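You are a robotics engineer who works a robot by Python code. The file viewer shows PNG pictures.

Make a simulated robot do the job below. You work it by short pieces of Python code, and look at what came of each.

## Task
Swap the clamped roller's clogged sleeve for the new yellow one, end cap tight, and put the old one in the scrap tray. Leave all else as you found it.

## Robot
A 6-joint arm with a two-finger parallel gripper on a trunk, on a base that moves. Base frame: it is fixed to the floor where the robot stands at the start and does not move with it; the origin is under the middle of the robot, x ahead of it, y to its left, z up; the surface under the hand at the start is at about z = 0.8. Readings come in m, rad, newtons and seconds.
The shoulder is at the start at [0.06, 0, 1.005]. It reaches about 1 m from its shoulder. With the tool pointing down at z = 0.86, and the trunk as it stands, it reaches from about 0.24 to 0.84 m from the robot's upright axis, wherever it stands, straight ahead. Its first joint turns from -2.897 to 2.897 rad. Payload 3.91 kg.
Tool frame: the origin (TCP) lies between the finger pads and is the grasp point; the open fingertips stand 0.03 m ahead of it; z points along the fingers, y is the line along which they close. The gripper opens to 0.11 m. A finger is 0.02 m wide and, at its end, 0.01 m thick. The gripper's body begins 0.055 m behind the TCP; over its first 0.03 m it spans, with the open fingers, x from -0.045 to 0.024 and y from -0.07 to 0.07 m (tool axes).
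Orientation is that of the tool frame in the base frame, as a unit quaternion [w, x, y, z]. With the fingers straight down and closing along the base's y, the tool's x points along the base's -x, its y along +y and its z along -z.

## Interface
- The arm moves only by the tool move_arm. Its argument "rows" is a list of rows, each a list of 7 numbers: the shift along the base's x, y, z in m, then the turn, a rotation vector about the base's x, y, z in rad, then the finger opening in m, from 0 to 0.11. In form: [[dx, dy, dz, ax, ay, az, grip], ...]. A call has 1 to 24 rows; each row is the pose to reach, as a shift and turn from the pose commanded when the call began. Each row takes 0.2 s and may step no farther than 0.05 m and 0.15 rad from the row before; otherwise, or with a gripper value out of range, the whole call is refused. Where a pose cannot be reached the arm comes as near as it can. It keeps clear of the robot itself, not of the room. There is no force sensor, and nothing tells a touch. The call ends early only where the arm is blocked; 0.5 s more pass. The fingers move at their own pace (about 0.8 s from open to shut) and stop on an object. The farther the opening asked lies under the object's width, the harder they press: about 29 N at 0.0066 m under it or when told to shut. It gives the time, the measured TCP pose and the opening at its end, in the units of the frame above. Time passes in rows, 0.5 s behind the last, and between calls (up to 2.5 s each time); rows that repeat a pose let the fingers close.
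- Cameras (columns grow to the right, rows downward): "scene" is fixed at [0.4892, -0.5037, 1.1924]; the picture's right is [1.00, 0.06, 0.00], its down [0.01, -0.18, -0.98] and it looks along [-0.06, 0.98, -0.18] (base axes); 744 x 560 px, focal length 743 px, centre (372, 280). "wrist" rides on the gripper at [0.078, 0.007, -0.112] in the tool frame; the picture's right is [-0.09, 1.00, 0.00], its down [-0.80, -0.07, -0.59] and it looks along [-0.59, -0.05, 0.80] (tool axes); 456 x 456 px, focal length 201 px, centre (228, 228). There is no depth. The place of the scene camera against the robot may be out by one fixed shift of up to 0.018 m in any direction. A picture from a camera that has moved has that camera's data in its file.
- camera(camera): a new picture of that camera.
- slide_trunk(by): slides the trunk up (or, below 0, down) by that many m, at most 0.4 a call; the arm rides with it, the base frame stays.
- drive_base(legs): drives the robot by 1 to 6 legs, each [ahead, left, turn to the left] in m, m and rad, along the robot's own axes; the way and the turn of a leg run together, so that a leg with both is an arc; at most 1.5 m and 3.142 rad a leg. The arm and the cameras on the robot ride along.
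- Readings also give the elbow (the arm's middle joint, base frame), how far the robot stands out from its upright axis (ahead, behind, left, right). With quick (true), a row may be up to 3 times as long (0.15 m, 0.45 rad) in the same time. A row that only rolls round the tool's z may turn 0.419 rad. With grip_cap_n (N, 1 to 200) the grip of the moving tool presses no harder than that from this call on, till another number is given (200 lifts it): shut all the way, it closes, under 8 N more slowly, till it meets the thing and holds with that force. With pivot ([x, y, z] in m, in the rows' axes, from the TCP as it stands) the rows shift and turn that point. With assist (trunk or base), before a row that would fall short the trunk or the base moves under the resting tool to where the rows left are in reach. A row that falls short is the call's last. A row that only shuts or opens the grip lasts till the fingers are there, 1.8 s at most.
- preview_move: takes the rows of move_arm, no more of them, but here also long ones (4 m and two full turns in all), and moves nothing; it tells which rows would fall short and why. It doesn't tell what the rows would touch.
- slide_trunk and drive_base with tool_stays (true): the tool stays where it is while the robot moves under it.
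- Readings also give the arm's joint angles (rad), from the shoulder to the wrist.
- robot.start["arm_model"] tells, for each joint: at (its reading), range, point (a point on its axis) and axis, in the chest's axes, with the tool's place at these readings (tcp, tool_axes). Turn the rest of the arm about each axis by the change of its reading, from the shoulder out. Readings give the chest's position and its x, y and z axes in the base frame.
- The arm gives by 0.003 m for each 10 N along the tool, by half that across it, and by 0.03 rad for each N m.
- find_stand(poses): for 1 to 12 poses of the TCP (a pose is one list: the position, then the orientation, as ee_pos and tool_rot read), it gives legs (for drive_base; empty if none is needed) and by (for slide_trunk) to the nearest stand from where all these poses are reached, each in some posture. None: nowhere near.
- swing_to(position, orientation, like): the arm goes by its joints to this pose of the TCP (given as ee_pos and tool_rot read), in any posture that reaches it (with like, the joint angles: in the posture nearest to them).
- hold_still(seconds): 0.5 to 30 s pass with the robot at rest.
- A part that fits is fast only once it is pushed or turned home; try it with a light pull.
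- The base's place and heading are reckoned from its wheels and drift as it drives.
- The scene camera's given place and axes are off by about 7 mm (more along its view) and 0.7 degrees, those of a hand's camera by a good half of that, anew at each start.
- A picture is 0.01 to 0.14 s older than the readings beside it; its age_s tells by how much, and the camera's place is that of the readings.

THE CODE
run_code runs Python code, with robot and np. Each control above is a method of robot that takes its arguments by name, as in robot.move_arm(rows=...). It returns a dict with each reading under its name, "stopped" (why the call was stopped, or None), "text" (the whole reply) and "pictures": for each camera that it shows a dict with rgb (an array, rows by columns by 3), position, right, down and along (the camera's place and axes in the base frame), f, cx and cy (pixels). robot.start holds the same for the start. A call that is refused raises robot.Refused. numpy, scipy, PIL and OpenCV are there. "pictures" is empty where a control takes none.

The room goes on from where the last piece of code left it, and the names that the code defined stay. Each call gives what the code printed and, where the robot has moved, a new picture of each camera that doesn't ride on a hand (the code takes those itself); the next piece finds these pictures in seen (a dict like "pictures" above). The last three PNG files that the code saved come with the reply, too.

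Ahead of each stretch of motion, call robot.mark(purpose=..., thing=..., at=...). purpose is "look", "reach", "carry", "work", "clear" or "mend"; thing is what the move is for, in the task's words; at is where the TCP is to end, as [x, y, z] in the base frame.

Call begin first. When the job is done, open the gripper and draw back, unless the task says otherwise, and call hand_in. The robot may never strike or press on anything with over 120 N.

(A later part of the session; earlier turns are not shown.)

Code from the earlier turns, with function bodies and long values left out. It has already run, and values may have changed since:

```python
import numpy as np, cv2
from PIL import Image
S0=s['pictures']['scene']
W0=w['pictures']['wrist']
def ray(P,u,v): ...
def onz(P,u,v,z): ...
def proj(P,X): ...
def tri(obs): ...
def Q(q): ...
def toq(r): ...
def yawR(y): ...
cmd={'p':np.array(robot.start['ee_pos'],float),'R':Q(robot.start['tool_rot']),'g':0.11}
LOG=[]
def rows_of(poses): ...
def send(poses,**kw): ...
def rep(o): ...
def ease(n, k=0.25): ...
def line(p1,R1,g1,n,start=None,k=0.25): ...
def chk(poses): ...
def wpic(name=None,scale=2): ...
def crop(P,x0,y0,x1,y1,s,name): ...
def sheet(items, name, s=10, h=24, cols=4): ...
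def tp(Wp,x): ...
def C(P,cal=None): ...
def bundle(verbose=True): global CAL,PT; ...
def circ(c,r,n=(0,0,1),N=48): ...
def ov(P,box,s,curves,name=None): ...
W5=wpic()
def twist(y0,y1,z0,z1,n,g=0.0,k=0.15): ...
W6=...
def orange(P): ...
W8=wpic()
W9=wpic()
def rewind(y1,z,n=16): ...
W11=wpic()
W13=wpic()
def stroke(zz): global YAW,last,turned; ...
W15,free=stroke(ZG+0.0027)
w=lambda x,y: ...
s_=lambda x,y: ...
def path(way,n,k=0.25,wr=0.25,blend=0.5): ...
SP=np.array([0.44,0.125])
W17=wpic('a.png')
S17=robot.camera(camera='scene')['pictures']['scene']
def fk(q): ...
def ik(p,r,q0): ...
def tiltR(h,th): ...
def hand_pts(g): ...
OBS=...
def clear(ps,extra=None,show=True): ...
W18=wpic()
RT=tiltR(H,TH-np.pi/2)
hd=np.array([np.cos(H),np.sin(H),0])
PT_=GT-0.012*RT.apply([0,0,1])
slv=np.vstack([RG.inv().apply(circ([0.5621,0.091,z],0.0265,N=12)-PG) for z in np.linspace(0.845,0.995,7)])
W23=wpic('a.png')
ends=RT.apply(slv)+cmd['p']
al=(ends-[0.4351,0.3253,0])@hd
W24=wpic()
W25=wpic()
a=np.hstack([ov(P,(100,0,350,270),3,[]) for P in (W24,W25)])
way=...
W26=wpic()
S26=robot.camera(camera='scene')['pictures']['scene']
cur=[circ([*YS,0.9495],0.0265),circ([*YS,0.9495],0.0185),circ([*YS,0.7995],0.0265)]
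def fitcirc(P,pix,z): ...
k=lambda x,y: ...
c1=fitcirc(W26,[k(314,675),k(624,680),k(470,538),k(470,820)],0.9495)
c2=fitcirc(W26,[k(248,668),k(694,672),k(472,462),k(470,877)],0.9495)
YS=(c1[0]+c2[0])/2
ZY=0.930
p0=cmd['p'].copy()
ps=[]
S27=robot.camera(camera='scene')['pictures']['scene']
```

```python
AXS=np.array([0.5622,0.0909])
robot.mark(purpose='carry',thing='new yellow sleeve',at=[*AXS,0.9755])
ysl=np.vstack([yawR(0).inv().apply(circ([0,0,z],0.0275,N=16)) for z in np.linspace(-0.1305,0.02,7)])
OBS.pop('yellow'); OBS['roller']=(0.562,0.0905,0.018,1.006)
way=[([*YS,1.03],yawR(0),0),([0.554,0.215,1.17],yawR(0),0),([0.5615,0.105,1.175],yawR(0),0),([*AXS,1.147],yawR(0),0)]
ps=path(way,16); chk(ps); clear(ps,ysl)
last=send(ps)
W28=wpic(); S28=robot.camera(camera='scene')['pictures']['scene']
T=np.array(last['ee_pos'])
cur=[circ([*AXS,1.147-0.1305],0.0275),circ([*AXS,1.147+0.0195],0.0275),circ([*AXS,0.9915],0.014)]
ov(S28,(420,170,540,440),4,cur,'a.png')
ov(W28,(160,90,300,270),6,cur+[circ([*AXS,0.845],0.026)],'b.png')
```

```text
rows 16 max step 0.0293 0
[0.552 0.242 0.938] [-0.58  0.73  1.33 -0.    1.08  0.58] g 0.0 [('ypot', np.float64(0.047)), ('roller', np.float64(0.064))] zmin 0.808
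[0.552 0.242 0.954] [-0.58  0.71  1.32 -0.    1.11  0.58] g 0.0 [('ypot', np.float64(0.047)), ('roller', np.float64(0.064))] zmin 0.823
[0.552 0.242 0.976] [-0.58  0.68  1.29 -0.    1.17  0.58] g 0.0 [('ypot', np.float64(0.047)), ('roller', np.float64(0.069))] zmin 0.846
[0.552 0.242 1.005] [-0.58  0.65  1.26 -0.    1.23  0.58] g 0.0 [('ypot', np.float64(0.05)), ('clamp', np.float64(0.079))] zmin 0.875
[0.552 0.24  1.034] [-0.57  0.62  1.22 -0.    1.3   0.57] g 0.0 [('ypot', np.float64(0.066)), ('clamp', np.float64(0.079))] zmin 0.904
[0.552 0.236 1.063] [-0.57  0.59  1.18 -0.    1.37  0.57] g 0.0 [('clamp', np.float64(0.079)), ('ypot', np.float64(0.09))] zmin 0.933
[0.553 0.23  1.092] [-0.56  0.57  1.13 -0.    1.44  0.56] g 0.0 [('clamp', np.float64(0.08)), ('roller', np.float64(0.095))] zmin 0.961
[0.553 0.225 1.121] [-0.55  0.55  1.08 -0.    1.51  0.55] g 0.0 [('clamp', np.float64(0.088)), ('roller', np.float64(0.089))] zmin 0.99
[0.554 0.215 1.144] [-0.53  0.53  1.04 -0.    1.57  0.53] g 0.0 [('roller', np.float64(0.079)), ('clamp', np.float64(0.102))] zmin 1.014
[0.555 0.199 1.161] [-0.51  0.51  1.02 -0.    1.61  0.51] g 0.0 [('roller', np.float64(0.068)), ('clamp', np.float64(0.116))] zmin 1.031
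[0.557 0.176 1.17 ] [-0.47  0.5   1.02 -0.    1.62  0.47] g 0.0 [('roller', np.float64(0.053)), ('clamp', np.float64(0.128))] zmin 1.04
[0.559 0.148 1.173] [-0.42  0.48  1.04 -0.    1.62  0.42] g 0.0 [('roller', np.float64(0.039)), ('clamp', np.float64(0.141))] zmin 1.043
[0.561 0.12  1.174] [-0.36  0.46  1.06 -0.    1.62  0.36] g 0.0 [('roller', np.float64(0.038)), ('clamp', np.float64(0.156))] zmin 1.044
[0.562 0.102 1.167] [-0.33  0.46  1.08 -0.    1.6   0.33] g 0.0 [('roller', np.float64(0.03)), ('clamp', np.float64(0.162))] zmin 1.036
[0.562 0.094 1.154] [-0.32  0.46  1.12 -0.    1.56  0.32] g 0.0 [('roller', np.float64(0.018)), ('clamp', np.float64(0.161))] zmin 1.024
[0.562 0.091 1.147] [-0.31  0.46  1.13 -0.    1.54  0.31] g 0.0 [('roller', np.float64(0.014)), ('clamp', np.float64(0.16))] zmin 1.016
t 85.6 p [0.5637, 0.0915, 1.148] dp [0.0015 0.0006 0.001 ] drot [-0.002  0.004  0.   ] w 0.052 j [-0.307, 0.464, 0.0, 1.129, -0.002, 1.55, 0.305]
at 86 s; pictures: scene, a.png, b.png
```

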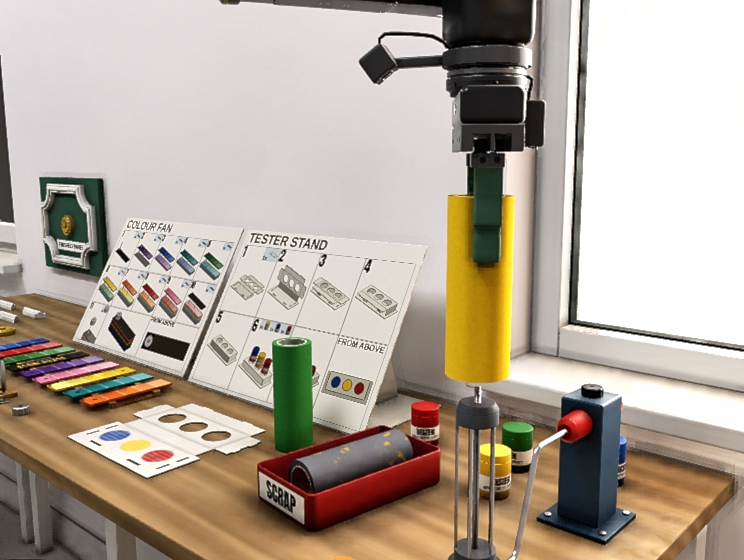

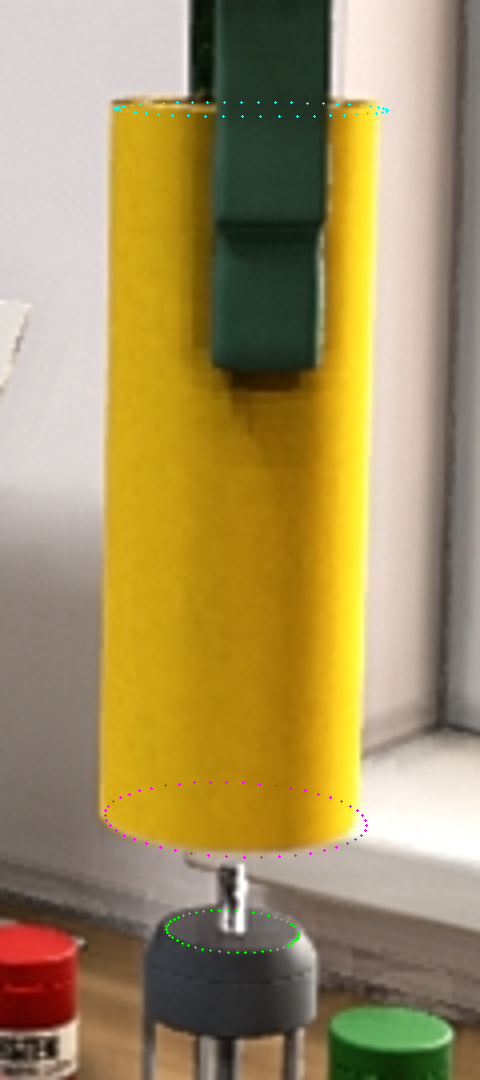

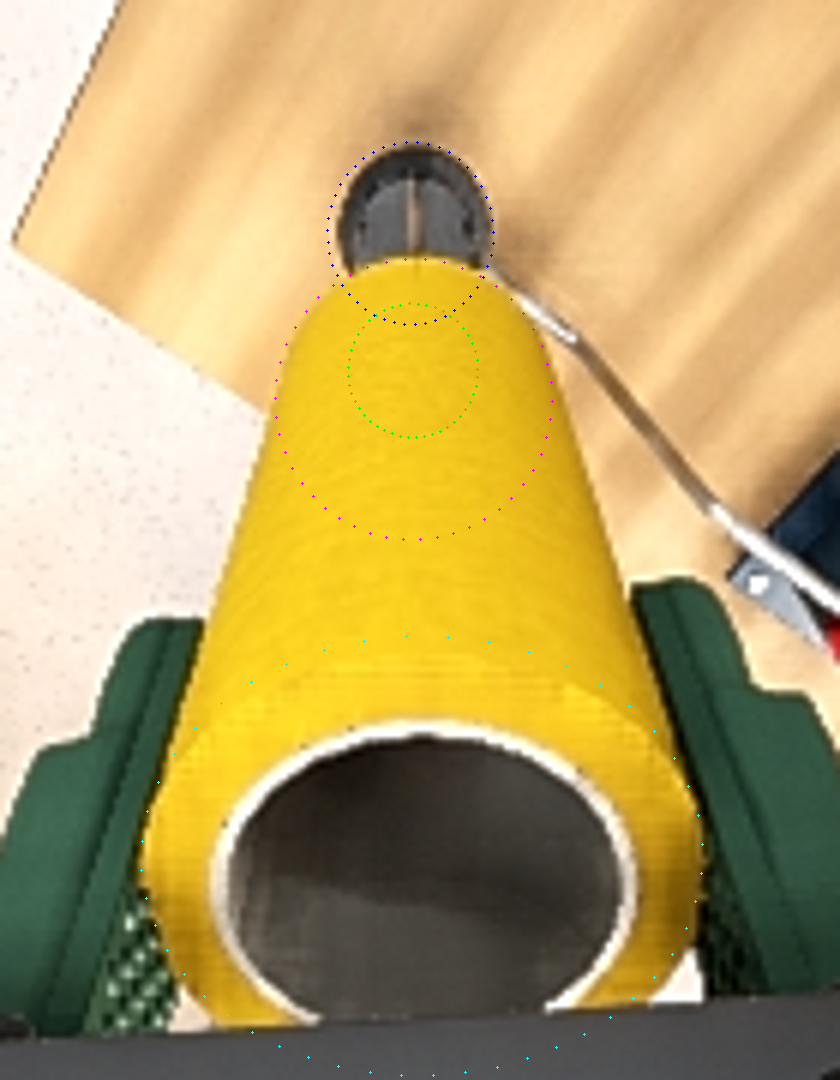

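```python
robot.mark(purpose='work',thing='new yellow sleeve',at=[*AXS,0.9745])
AXS=np.array([0.5627,0.0909])
last=send([(np.r_[AXS,z],yawR(0),0) for z in (1.141,1.133,1.125,1.117,1.108,1.10)])
ok=abs(last['ee_pos'][2]-1.10)<0.002
W29=wpic()
if ok:
    ps=[(np.r_[AXS,z],yawR(0),0) for z in (1.09,1.072,1.052,1.032,1.014,1.002,0.994,0.987,0.981,0.977,0.9745)]
    last=send(ps)
W30=wpic(); S30=robot.camera(camera='scene')['pictures']['scene']
a=np.hstack([ov(P,(420,340,540,560),4,[]) for P in (S17,S30)]); Image.fromarray(a).save('a.png')
a=np.hstack([ov(P,(160,90,300,270),5,[]) for P in (W28,W30)]); Image.fromarray(a).save('b.png')
```

```text
t 87.1 p [0.5632, 0.0891, 1.0996] dp [ 0.0005 -0.0018 -0.0004] drot [-0.002 -0.002  0.   ] w 0.052 j [-0.307, 0.485, 0.0, 1.232, -0.002, 1.421, 0.307]
t 89.6 p [0.5627, 0.0907, 0.9752] dp [ 0.     -0.0002  0.0007] drot [-0.004  0.     0.   ] w 0.052 j [-0.309, 0.611, 0.0, 1.419, -0.003, 1.112, 0.311]
at 90 s; pictures: scene, a.png, b.png
```

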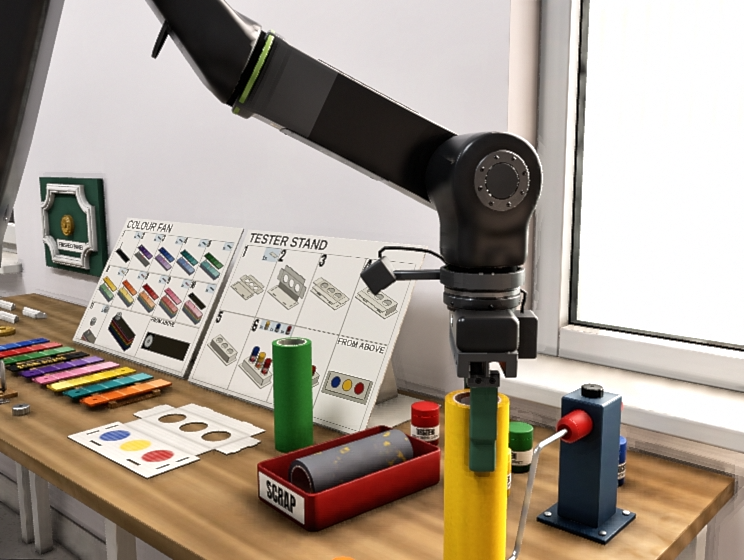

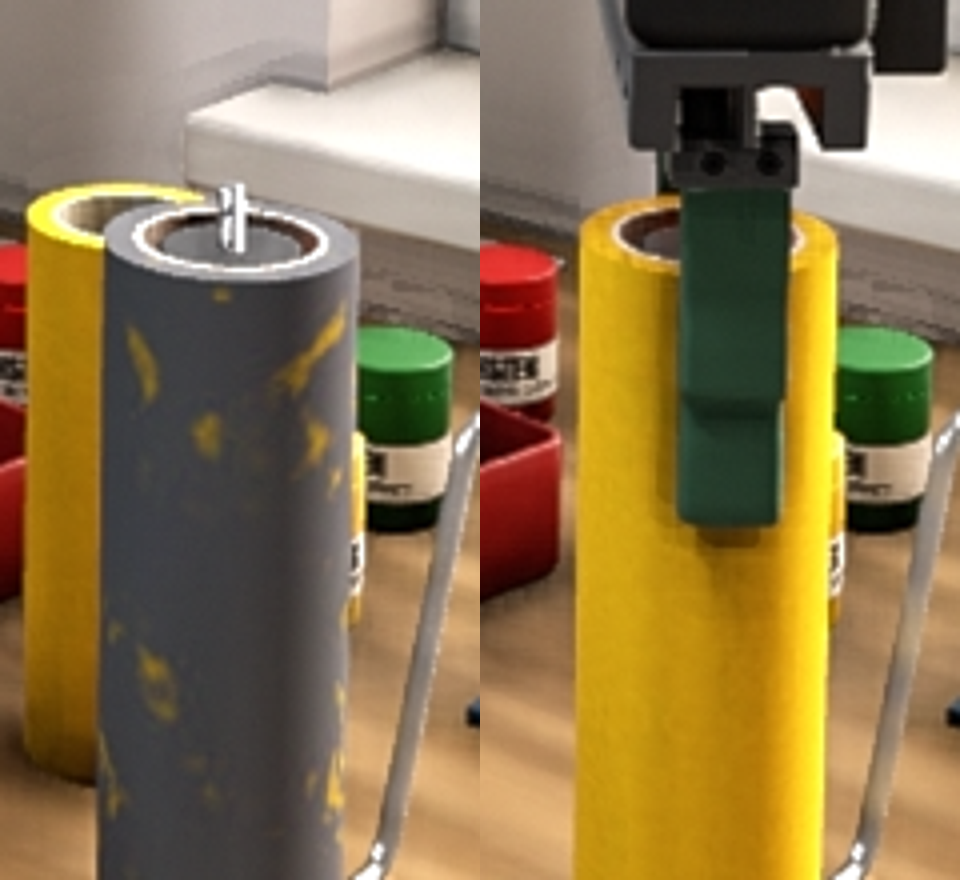

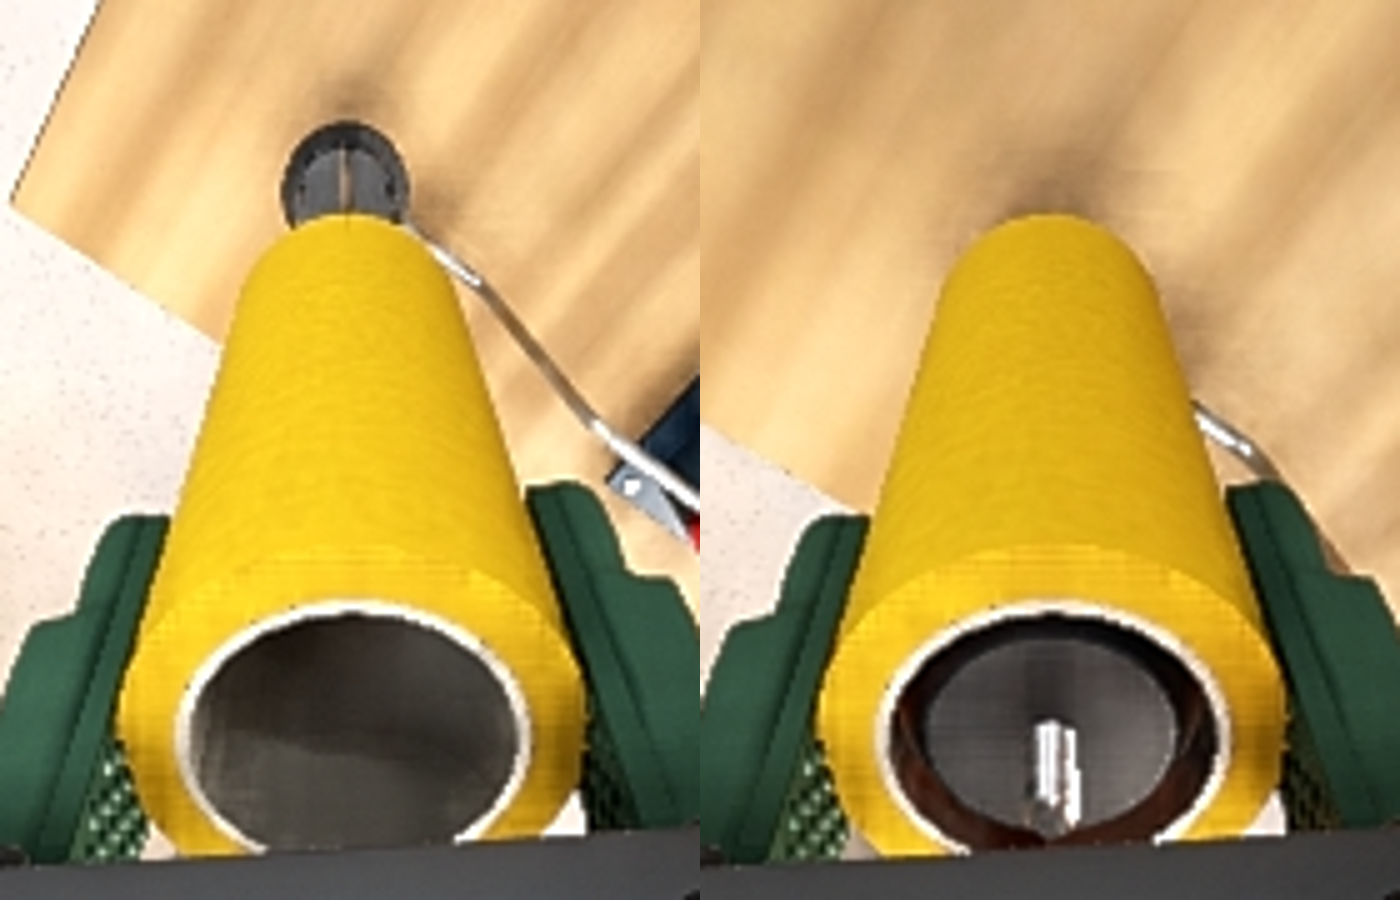

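```python
last=send([(np.r_[AXS,0.9715],yawR(0),0)])
S31=robot.camera(camera='scene')['pictures']['scene']
robot.mark(purpose='clear',thing='new yellow sleeve',at=[*AXS,1.06])
last=send([(np.r_[AXS,0.9735],yawR(0),0.075),(np.r_[AXS,0.9735],yawR(0),0.078)])
OBS['roller']=(0.562,0.0905,0.028,1.006)
YC=0.0
robot.mark(purpose='reach',thing='end cap',at=[*SP,0.836])
way=[([*AXS,1.075],yawR(0),0.078),([0.47,0.117,1.06],yawR(YC),0.065),([*SP,0.97],yawR(YC),0.055),([*SP,0.875],yawR(YC),0.05)]
ps=path(way,16,blend=0.35); chk(ps); clear(ps)
last=send(ps)
W32=wpic(); S32=robot.camera(camera='scene')['pictures']['scene']
a=np.hstack([ov(P,(430,370,530,440),5,[]) for P in (S17,S31,S32)]); Image.fromarray(a).save('a.png')
ov(W32,(180,130,280,230),9,[circ([*SP,0.819],0.0145),circ([*SP,0.819],0.003),circ([*SP,0.804],0.024)],'b.png')
```

```text
t 90.2 p [0.5633, 0.0921, 0.9748] dp [0.0006 0.0012 0.0033] drot [-0.004  0.002  0.002] w 0.052 j [-0.307, 0.614, 0.0, 1.419, -0.003, 1.11, 0.307]
t 91.1 p [0.5635, 0.0911, 0.9733] dp [ 0.0008  0.0002 -0.0002] drot [-0.006  0.002  0.002] w 0.0782 j [-0.309, 0.613, 0.0, 1.424, -0.003, 1.107, 0.309]
rows 16 max step 0.0297 0
[0.563 0.091 0.982] [-0.31  0.6   1.41 -0.    1.13  0.31] g 0.078 [('roller', np.float64(0.012)), ('clamp', np.float64(0.121))] zmin 0.952
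[0.563 0.091 0.997] [-0.31  0.58  1.39 -0.    1.16  0.31] g 0.078 [('roller', np.float64(0.012)), ('clamp', np.float64(0.132))] zmin 0.967
[0.563 0.091 1.02 ] [-0.31  0.56  1.36 -0.    1.22  0.31] g 0.078 [('roller', np.float64(0.012)), ('clamp', np.float64(0.137))] zmin 0.99
[0.562 0.091 1.049] [-0.31  0.53  1.32 -0.    1.29  0.31] g 0.078 [('roller', np.float64(0.017)), ('clamp', np.float64(0.147))] zmin 1.019
[0.552 0.094 1.067] [-0.32  0.49  1.32 -0.    1.33  0.32] g 0.077 [('roller', np.float64(0.032)), ('clamp', np.float64(0.161))] zmin 1.037
[0.53 0.1  1.07] [-0.35  0.45  1.38 -0.    1.32  0.35] g 0.073 [('roller', np.float64(0.034)), ('clamp', np.float64(0.175))] zmin 1.04
[0.502 0.108 1.065] [-0.39  0.39  1.46 -0.    1.28  0.39] g 0.07 [('roller', np.float64(0.038)), ('clamp', np.float64(0.191))] zmin 1.035
[0.478 0.115 1.056] [-0.42  0.36  1.54 -0.    1.24  0.42] g 0.066 [('roller', np.float64(0.05)), ('clamp', np.float64(0.205))] zmin 1.026
[0.462 0.119 1.036] [-0.45  0.35  1.61 -0.    1.17  0.45] g 0.062 [('roller', np.float64(0.062)), ('cap', np.float64(0.186))] zmin 1.006
[0.453 0.122 1.008] [-0.46  0.37  1.68 -0.    1.09  0.46] g 0.059 [('roller', np.float64(0.065)), ('cap', np.float64(0.158))] zmin 0.978
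[0.444 0.124 0.98 ] [-0.48  0.4   1.74 -0.    1.    0.48] g 0.056 [('roller', np.float64(0.049)), ('cap', np.float64(0.13))] zmin 0.95
[0.44  0.125 0.951] [-0.48  0.44  1.78 -0.    0.92  0.48] g 0.054 [('roller', np.float64(0.044)), ('cap', np.float64(0.101))] zmin 0.921
[0.44  0.125 0.922] [-0.48  0.5   1.81 -0.    0.83  0.48] g 0.052 [('roller', np.float64(0.044)), ('cap', np.float64(0.072))] zmin 0.892
[0.44  0.125 0.899] [-0.48  0.55  1.83 -0.    0.77  0.48] g 0.051 [('roller', np.float64(0.044)), ('cap', np.float64(0.049))] zmin 0.869
[0.44  0.125 0.883] [-0.48  0.58  1.84 -0.    0.72  0.48] g 0.05 [('cap', np.float64(0.033)), ('roller', np.float64(0.044))] zmin 0.853
[0.44  0.125 0.875] [-0.48  0.6   1.84 -0.    0.7   0.48] g 0.05 [('cap', np.float64(0.025)), ('roller', np.float64(0.044))] zmin 0.845
t 94.9 p [0.4392, 0.1262, 0.8743] dp [-0.0008  0.0012 -0.0007] drot [-0.004  0.002  0.002] w 0.0499 j [-0.485, 0.599, 0.0, 1.845, -0.003, 0.702, 0.487]
at 95 s; pictures: scene, a.png, b.png
```

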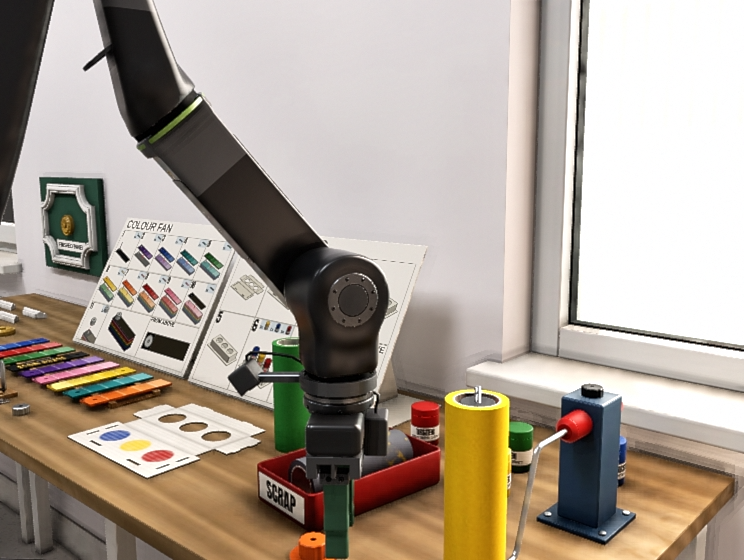

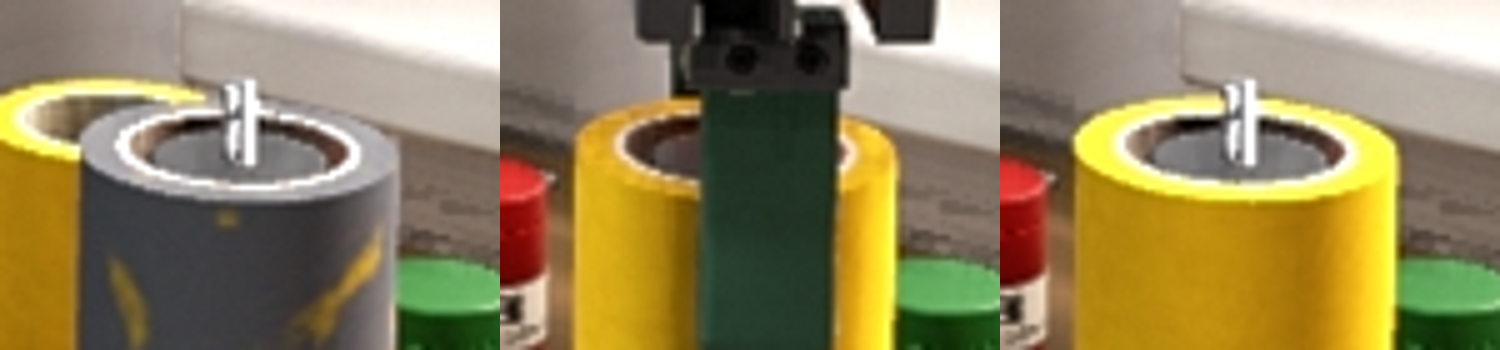

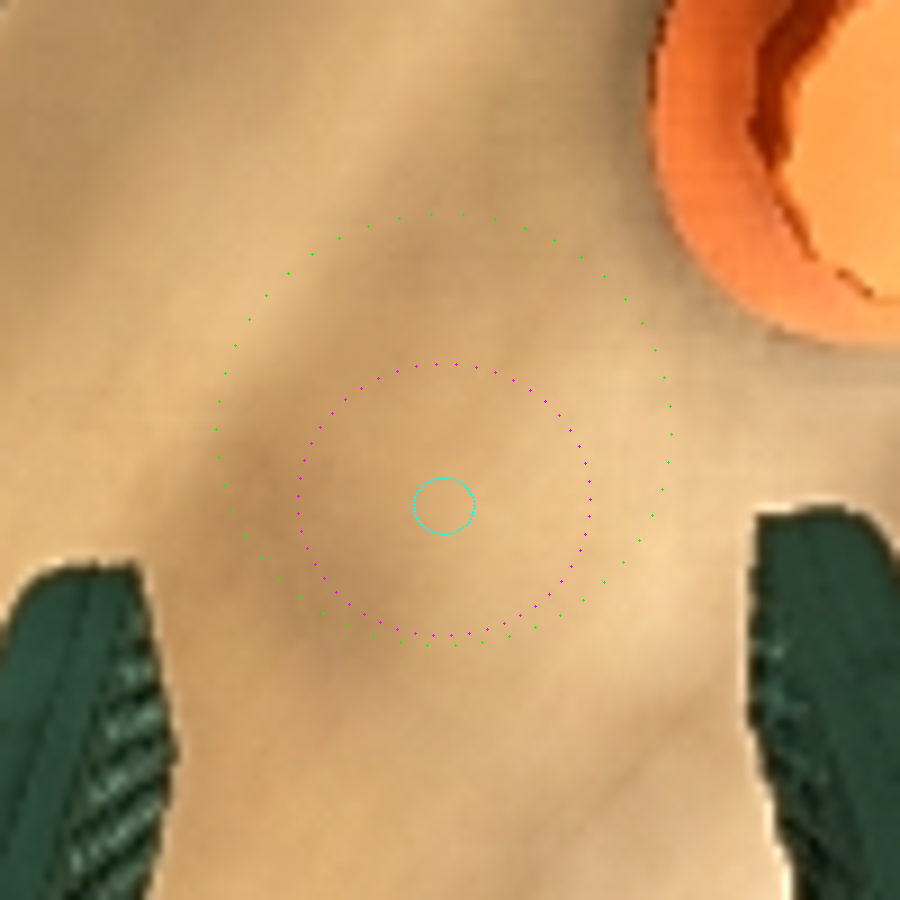

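```python
W33=wpic('a.png'); S33=robot.camera(camera='scene')['pictures']['scene']
a=np.vstack([np.hstack([ov(P,(240,440,400,560),4,[]) for P in pp]) for pp in ((S30,S31),(S32,S33))]); Image.fromarray(a).save('b.png')
d=np.abs(S33['rgb'].astype(int)-S0['rgb'].astype(int)).sum(2); Image.fromarray(np.clip(d*2,0,255).astype(np.uint8)).save('c.png')
print(last['text'])
```

```text
time: 94.9
ee_pos: [0.4392, 0.1262, 0.8743]
tool_rot: [-0.001, -0.001, 1.0, -0.002]
width: 0.0499
joint angles: [-0.485, 0.599, 0.0, 1.845, -0.003, 0.702, 0.487]
elbow: [0.2362, 0.0935, 1.3866]
joints allow a turn about the tool's z of: [2.443, -3.491]
trunk travel left (down, up): [-0.42, 0.12]
robot x, y, heading: [0.0006, 0.0009, -0.002]
stands out: [0.488, 0.28, 0.28, 0.28]
chest position: [0.0004, 0.0013, 1.0047]
chest axes: [[1.0, 0.0, -0.0008], [0.0, 1.0, -0.0006], [0.0008, 0.0006, 1.0]]
at 95 s; pictures: a.png, b.png, c.png
```

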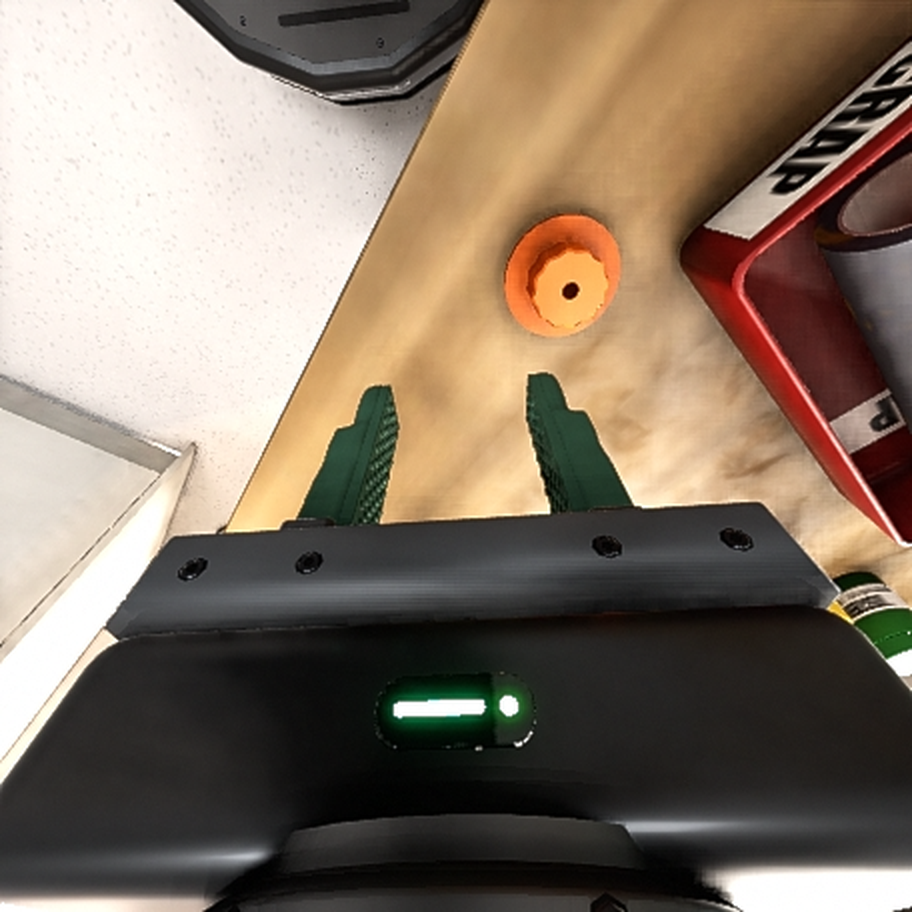

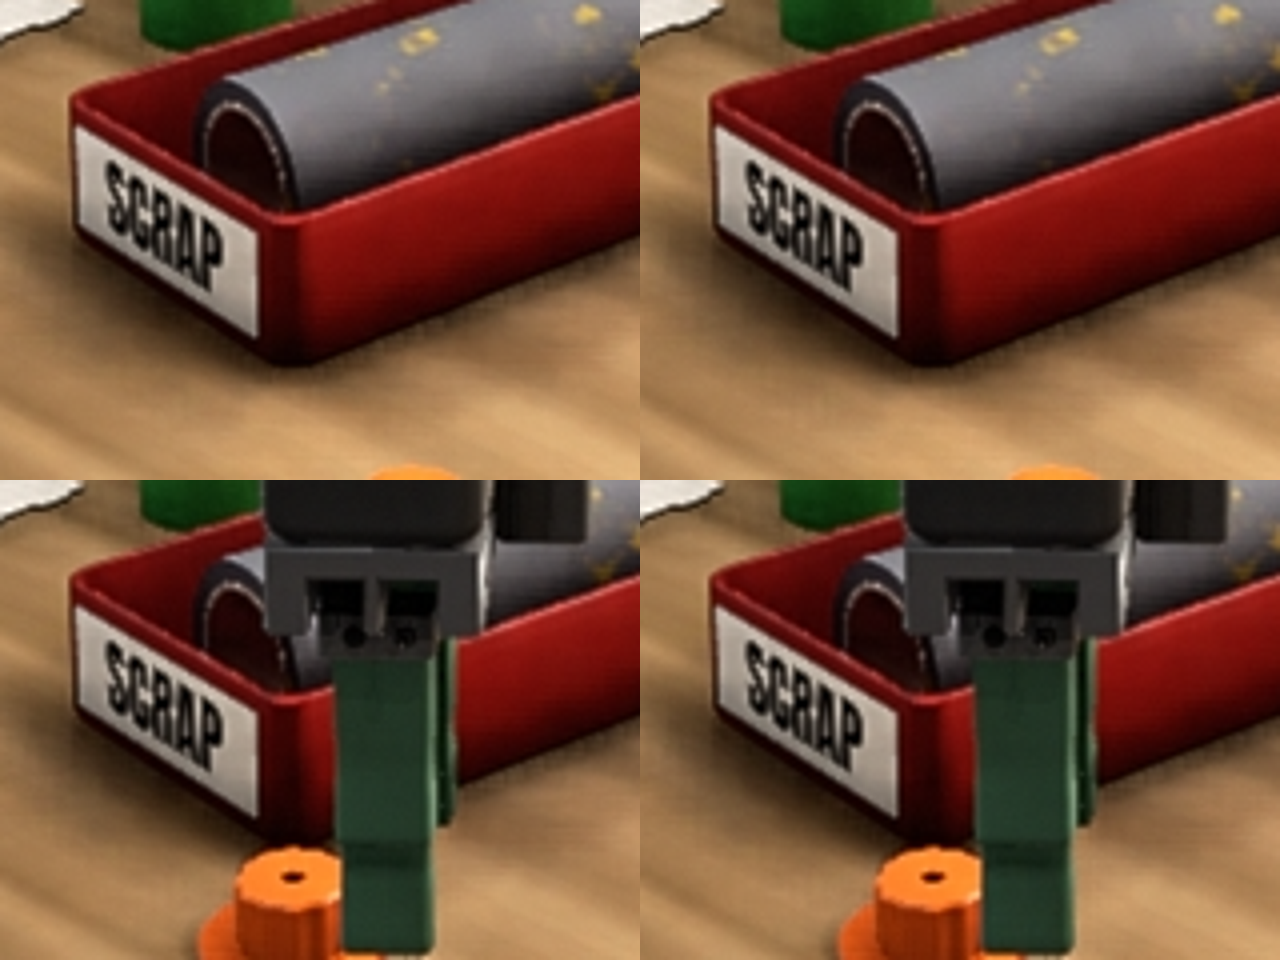

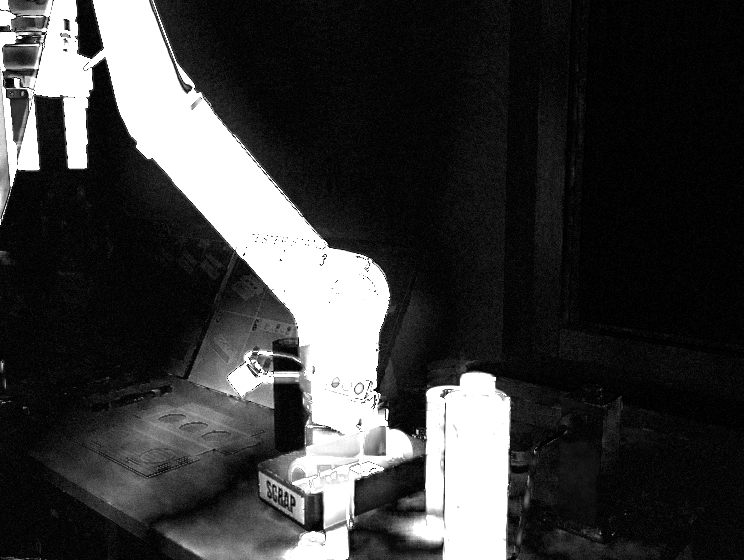

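```python
print(tri([(C(W33),570.5/2,291/2),(C(S33),313.25,539.25)]))
print(onz(C(W33),570.5/2,291/2,0.819), onz(C(S33),313.25,539.25,0.819))
print('ref at release',onz(C(W18),170+368/6,130+494/6,0.819))
CP=onz(C(W33),570.5/2,291/2,0.819)[:2]
YC=1.1
OBS['cap']=(*CP,0.024,0.82); OBS['traycorner']=(0.4015,0.224,0.009,0.842)
robot.mark(purpose='reach',thing='end cap',at=[*CP,0.836])
ps=line([*CP,0.865],yawR(YC),0.048,9); chk(ps); clear(ps+[(np.r_[CP,0.836],yawR(YC),0.046)])
last=send(ps)
W34=wpic(); S34=robot.camera(camera='scene')['pictures']['scene']
ov(W34,(180,130,280,230),9,[circ([*CP,0.819],0.0145),circ([*CP,0.819],0.003),circ([*CP,0.804],0.024)],'b.png')
```

```text
(array([0.4085, 0.1716, 0.8186]), [array([-0.3, -0.9]), array([ 0.7, -0.3])])
[0.4091 0.1718 0.819 ] [0.408  0.1703 0.819 ]
ref at release [0.4444 0.1268 0.819 ]
rows 9 max step 0.0077 0.149
[0.438 0.127 0.874] [-0.49  0.6   1.85 -0.    0.7   0.44] g 0.05 [('cap', np.float64(0.024)), ('roller', np.float64(0.044))] zmin 0.844
[0.435 0.133 0.873] [-0.51  0.6   1.85 -0.    0.69  0.33] g 0.05 [('cap', np.float64(0.023)), ('roller', np.float64(0.04))] zmin 0.843
[0.431 0.139 0.872] [-0.53  0.6   1.86 -0.    0.68  0.2 ] g 0.049 [('cap', np.float64(0.022)), ('roller', np.float64(0.033))] zmin 0.842
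[0.427 0.145 0.871] [-0.55  0.6   1.86 -0.    0.68  0.07] g 0.049 [('cap', np.float64(0.021)), ('roller', np.float64(0.033))] zmin 0.841
[0.422 0.152 0.869] [-0.56  0.6   1.87 -0.    0.67 -0.06] g 0.049 [('cap', np.float64(0.019)), ('traycorner', np.float64(0.031))] zmin 0.839
[0.418 0.158 0.868] [-0.58  0.6   1.87 -0.    0.67 -0.19] g 0.049 [('cap', np.float64(0.018)), ('traycorner', np.float64(0.026))] zmin 0.838
[0.414 0.164 0.867] [-0.6   0.6   1.88 -0.    0.66 -0.32] g 0.048 [('cap', np.float64(0.017)), ('traycorner', np.float64(0.023))] zmin 0.837
[0.411 0.169 0.866] [-0.62  0.61  1.88 -0.    0.66 -0.42] g 0.048 [('cap', np.float64(0.016)), ('traycorner', np.float64(0.024))] zmin 0.836
[0.409 0.172 0.865] [-0.63  0.61  1.88 -0.    0.65 -0.47] g 0.048 [('cap', np.float64(0.015)), ('traycorner', np.float64(0.024))] zmin 0.835
[0.409 0.172 0.836] [-0.63  0.68  1.89 -0.    0.57 -0.47] g 0.046 [('cap', np.float64(0.001)), ('traycorner', np.float64(0.024))] zmin 0.806
t 97.2 p [0.4098, 0.1717, 0.8654] dp [ 0.0007 -0.0001  0.0004] drot [0.0007 0.0028 0.0011] w 0.0478 j [-0.623, 0.606, 0.0, 1.88, 0.002, 0.661, -0.478]
at 97 s; pictures: scene, b.png
```

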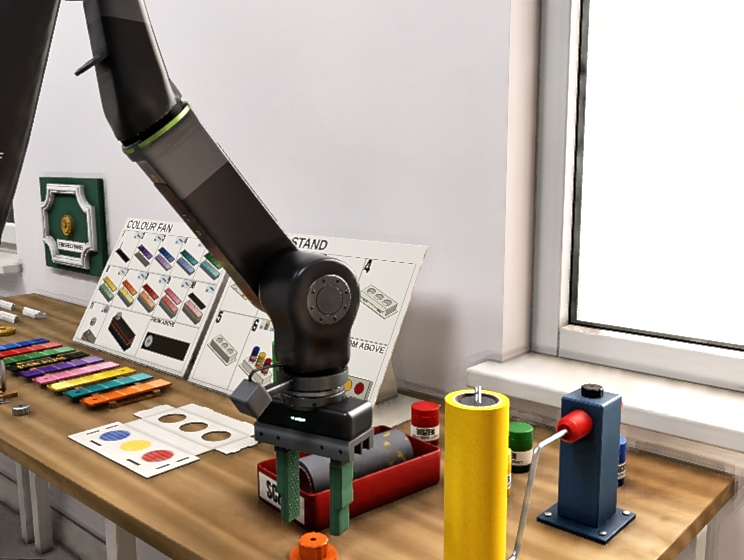

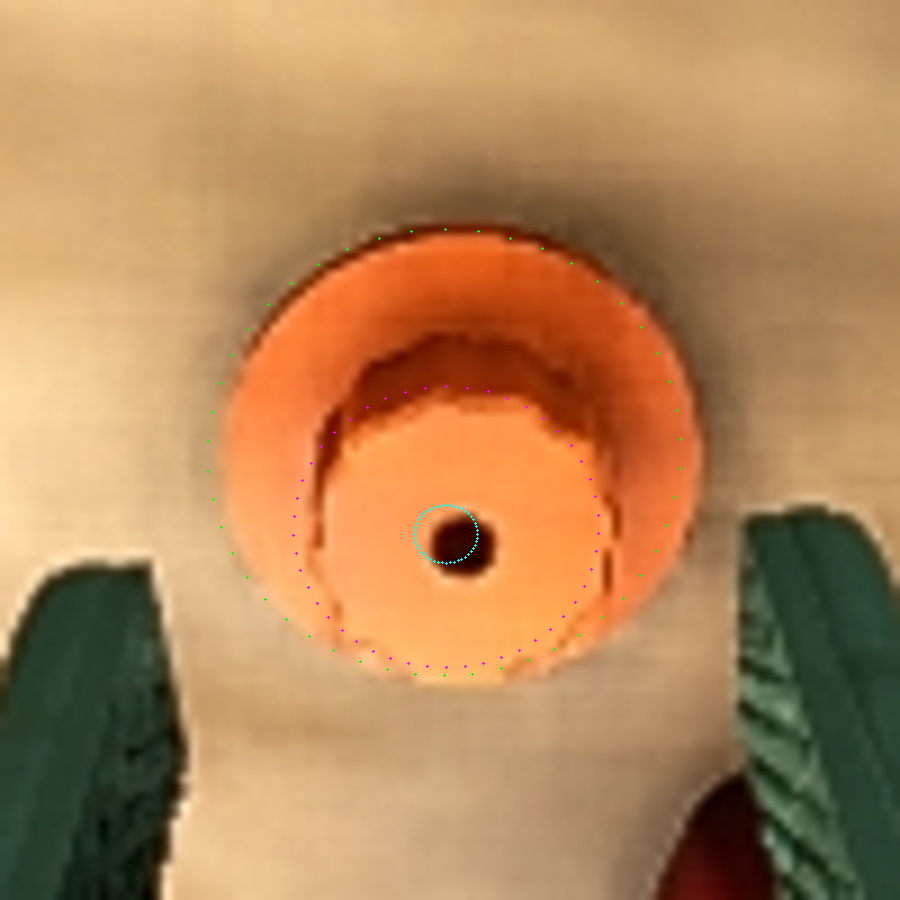

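```python
# the wrist camera in the tool frame, averaged over all pictures
Ms=[];Ts=[]
for P in LOG:
    Ms.append(P['R'].inv().as_matrix()@np.array([P['right'],P['down'],P['along']]).T); Ts.append(P['R'].inv().apply(np.array(P['position'])-P['ee']))
Mm=np.median(Ms,0);Tm=np.median(Ts,0); print(Mm,Tm,np.std(Ts,0))
WT=dict(position=Tm,right=Mm[:,0],down=Mm[:,1],along=Mm[:,2],f=W0['f'],cx=228.,cy=228.,rgb=None)
intool=lambda u,v,z: onz(C(WT),u,v,z)
def hole(P,box=(220,175,245,225)):
    x0,y0,x1,y1=box; im=P['rgb'][y0:y1,x0:x1,0].astype(float)
    sm=cv2.GaussianBlur(im,(0,0),2); j,i=np.unravel_index(sm[4:-4,4:-4].argmin(),sm[4:-4,4:-4].shape); j+=4;i+=4
    yy,xx=np.mgrid[:im.shape[0],:im.shape[1]]; near=np.hypot(xx-i,yy-j)<7.5
    m=np.clip((225-im)/70,0,1)*near
    return x0+0.5+(m*xx).sum()/m.sum(),y0+0.5+(m*yy).sum()/m.sum()
for n,P,z in (('W5',W5,.0176),('W6',W6,.0176),('W8',W8,.017),('W9',W9,.017),('W11',W11,.0165),('W13',W13,.0165),('W15',W15,.0162),('W17',W17,.0162),('W18',W18,.0165)):
    h_=hole(P,(220,198,242,224)); print(n,np.round(h_,2),intool(*h_,z))
h_=hole(W34,(220,178,243,204)); o=intool(*h_,0.865-0.819); print(h_,o)
print(cmd['p']+cmd['R'].apply(o), onz(C(W34),*h_,0.819), tri([(C(W34),*h_),(C(S33),313.25,539.25),(C(W33),570.5/2,291/2)]))
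```

```text
[[-0.0881 -0.801  -0.5921]
 [ 0.9961 -0.0708 -0.0525]
 [ 0.0006 -0.5945  0.8041]] [ 0.0777  0.0072 -0.1118] [0.0009 0.0009 0.0008]
W5 [230.52 210.29] [-0.0029  0.0005  0.0176]
W6 [230.49 210.45] [-0.003   0.0005  0.0176]
W8 [230.57 210.73] [-0.0029  0.0006  0.017 ]
W9 [230.57 210.83] [-0.003   0.0006  0.017 ]
W11 [230.63 210.69] [-0.0026  0.0006  0.0165]
W13 [230.59 211.19] [-0.003   0.0006  0.0165]
W15 [230.85 212.14] [-0.0037  0.0007  0.0162]
W17 [230.4  212.26] [-0.0038  0.0004  0.0162]
W18 [231.35 212.42] [-0.0041  0.001   0.0165]
(np.float64(231.49965788573382), np.float64(190.70937393089292)) [-0.0009  0.0019  0.046 ]
[0.4078 0.1734 0.819 ] [0.4083 0.1737 0.819 ] (array([0.4084, 0.1727, 0.8184]), [array([-0.7, -1.2]), array([ 0.8, -0.6]), array([ 1. , -1.2])])
at 97 s; pictures: none, as the robot has not moved
```

```python
CP2=(cmd['p']+cmd['R'].apply([0.0005,0.0014,0]))[:2]
ps=[(np.r_[CP2,z],yawR(YC),g) for z,g in ((0.859,0.046),(0.849,0.044),(0.840,0.044),(0.836,0.044))]+[(np.r_[CP2,0.836],yawR(YC),0.0)]
last=send(ps)
W35=wpic(); S35=robot.camera(camera='scene')['pictures']['scene']
h35=hole(W35,(220,198,242,224)); print(h35)
a=np.hstack([ov(P,(190,160,270,240),8,[]) for P in (W9,W35)]); Image.fromarray(a).save('a.png')
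```

```text
t 100.1 p [0.4065, 0.1722, 0.8367] dp [-0.0011  0.0002  0.0007] drot [ 0.0027 -0.0007  0.    ] w 0.0284 j [-0.628, 0.674, 0.0, 1.897, 0.002, 0.569, -0.473]
(np.float64(230.26614645858342), np.float64(208.74417767106843))
at 100 s; pictures: scene, a.png
```

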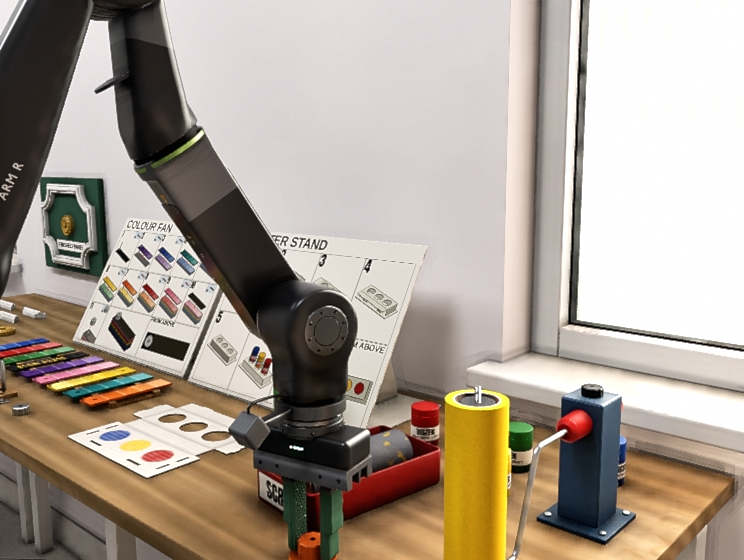

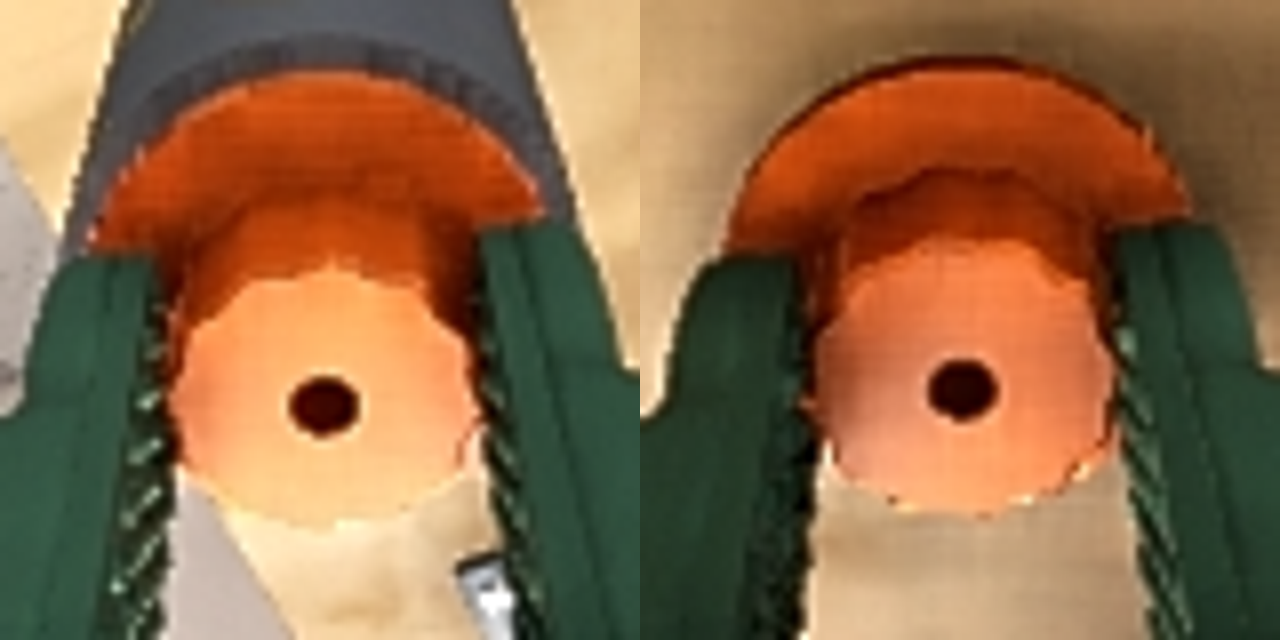

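```python
STUD=np.array([0.5622,0.0913]); off=np.array([0.0007,0,0])
def over(y,z): return np.r_[STUD-yawR(y).apply(off)[:2],z]
OBS.pop('cap')
capp=np.vstack([circ([0,0,z],0.024,N=12) for z in (0.0326,0.0366)])
robot.mark(purpose='carry',thing='end cap',at=list(over(3.1,1.036)))
way=[([*CP2,0.90],yawR(1.3),0),([0.45,0.15,1.06],yawR(2.25),0),([0.55,0.098,1.08],yawR(3.0),0),(over(3.1,1.047),yawR(3.1),0)]
ps=path(way,19,k=0.2); chk(ps); clear(ps,capp)
last=send(ps)
W36=wpic(); S36=robot.camera(camera='scene')['pictures']['scene']
ov(S36,(435,340,525,420),12,[],'a.png')
a=np.hstack([ov(P,(180,140,280,240),7,[]) for P in (W35,W36)]); Image.fromarray(a).save('b.png')
print(hole(W36,(220,198,242,224)))
```

```text
rows 19 max step 0.0263 0.129
[0.408 0.172 0.845] [-0.63  0.65  1.89 -0.    0.59 -0.5 ] g 0.0 [('traycorner', np.float64(0.021)), ('roller', np.float64(0.076))] zmin 0.809
[0.408 0.172 0.863] [-0.63  0.61  1.89 -0.    0.65 -0.55] g 0.0 [('traycorner', np.float64(0.02)), ('roller', np.float64(0.076))] zmin 0.826
[0.408 0.172 0.888] [-0.63  0.55  1.87 -0.    0.72 -0.64] g 0.0 [('traycorner', np.float64(0.022)), ('roller', np.float64(0.073))] zmin 0.851
[0.412 0.17  0.914] [-0.62  0.5   1.84 -0.    0.8  -0.76] g 0.0 [('traycorner', np.float64(0.042)), ('roller', np.float64(0.067))] zmin 0.877
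[0.417 0.167 0.936] [-0.61  0.46  1.81 -0.    0.87 -0.91] g 0.0 [('roller', np.float64(0.06)), ('traycorner', np.float64(0.063))] zmin 0.899
[0.423 0.164 0.958] [-0.59  0.43  1.78 -0.    0.94 -1.05] g 0.0 [('roller', np.float64(0.055)), ('traycorner', np.float64(0.085))] zmin 0.921
[0.429 0.161 0.979] [-0.58  0.4   1.74 -0.    1.   -1.19] g 0.0 [('roller', np.float64(0.06)), ('traycorner', np.float64(0.107))] zmin 0.943
[0.434 0.158 1.001] [-0.56  0.37  1.7  -0.    1.07 -1.34] g 0.0 [('roller', np.float64(0.073)), ('traycorner', np.float64(0.129))] zmin 0.964
[0.442 0.154 1.021] [-0.55  0.35  1.66 -0.    1.13 -1.48] g 0.0 [('roller', np.float64(0.085)), ('traycorner', np.float64(0.15))] zmin 0.984
[0.451 0.15  1.037] [-0.52  0.35  1.62 -0.    1.18 -1.63] g 0.0 [('roller', np.float64(0.075)), ('traycorner', np.float64(0.168))] zmin 1.0
[0.462 0.144 1.05 ] [-0.5   0.35  1.57 -0.    1.22 -1.79] g 0.0 [('roller', np.float64(0.062)), ('traycorner', np.float64(0.185))] zmin 1.014
[0.475 0.137 1.06 ] [-0.47  0.36  1.53 -0.    1.26 -1.95] g 0.0 [('roller', np.float64(0.05)), ('traycorner', np.float64(0.199))] zmin 1.024
[0.49  0.129 1.067] [-0.44  0.38  1.48 -0.    1.28 -2.11] g 0.0 [('roller', np.float64(0.039)), ('clamp', np.float64(0.197))] zmin 1.031
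[0.507 0.121 1.071] [-0.41  0.4   1.43 -0.    1.3  -2.27] g 0.0 [('roller', np.float64(0.031)), ('clamp', np.float64(0.19))] zmin 1.035
[0.524 0.112 1.075] [-0.38  0.43  1.38 -0.    1.33 -2.43] g 0.0 [('roller', np.float64(0.032)), ('clamp', np.float64(0.184))] zmin 1.038
[0.541 0.103 1.078] [-0.35  0.46  1.33 -0.    1.35 -2.59] g 0.0 [('roller', np.float64(0.036)), ('clamp', np.float64(0.18))] zmin 1.042
[0.553 0.096 1.07 ] [-0.33  0.49  1.31 -0.    1.34 -2.7 ] g 0.0 [('roller', np.float64(0.028)), ('clamp', np.float64(0.173))] zmin 1.034
[0.559 0.093 1.055] [-0.32  0.51  1.32 -0.    1.3  -2.76] g 0.0 [('roller', np.float64(0.013)), ('clamp', np.float64(0.165))] zmin 1.019
[0.562 0.091 1.047] [-0.31  0.53  1.33 -0.    1.29 -2.79] g 0.0 [('roller', np.float64(0.004)), ('clamp', np.float64(0.162))] zmin 1.01
t 104.4 p [0.5629, 0.0908, 1.0459] dp [ 0.0014 -0.0005 -0.0011] drot [ 0.002  -0.      0.0016] w 0.0284 j [-0.305, 0.529, 0.0, 1.326, 0.002, 1.286, -2.796]
(np.float64(230.24676182923605), np.float64(208.76962727993657))
at 104 s; pictures: scene, a.png, b.png
```

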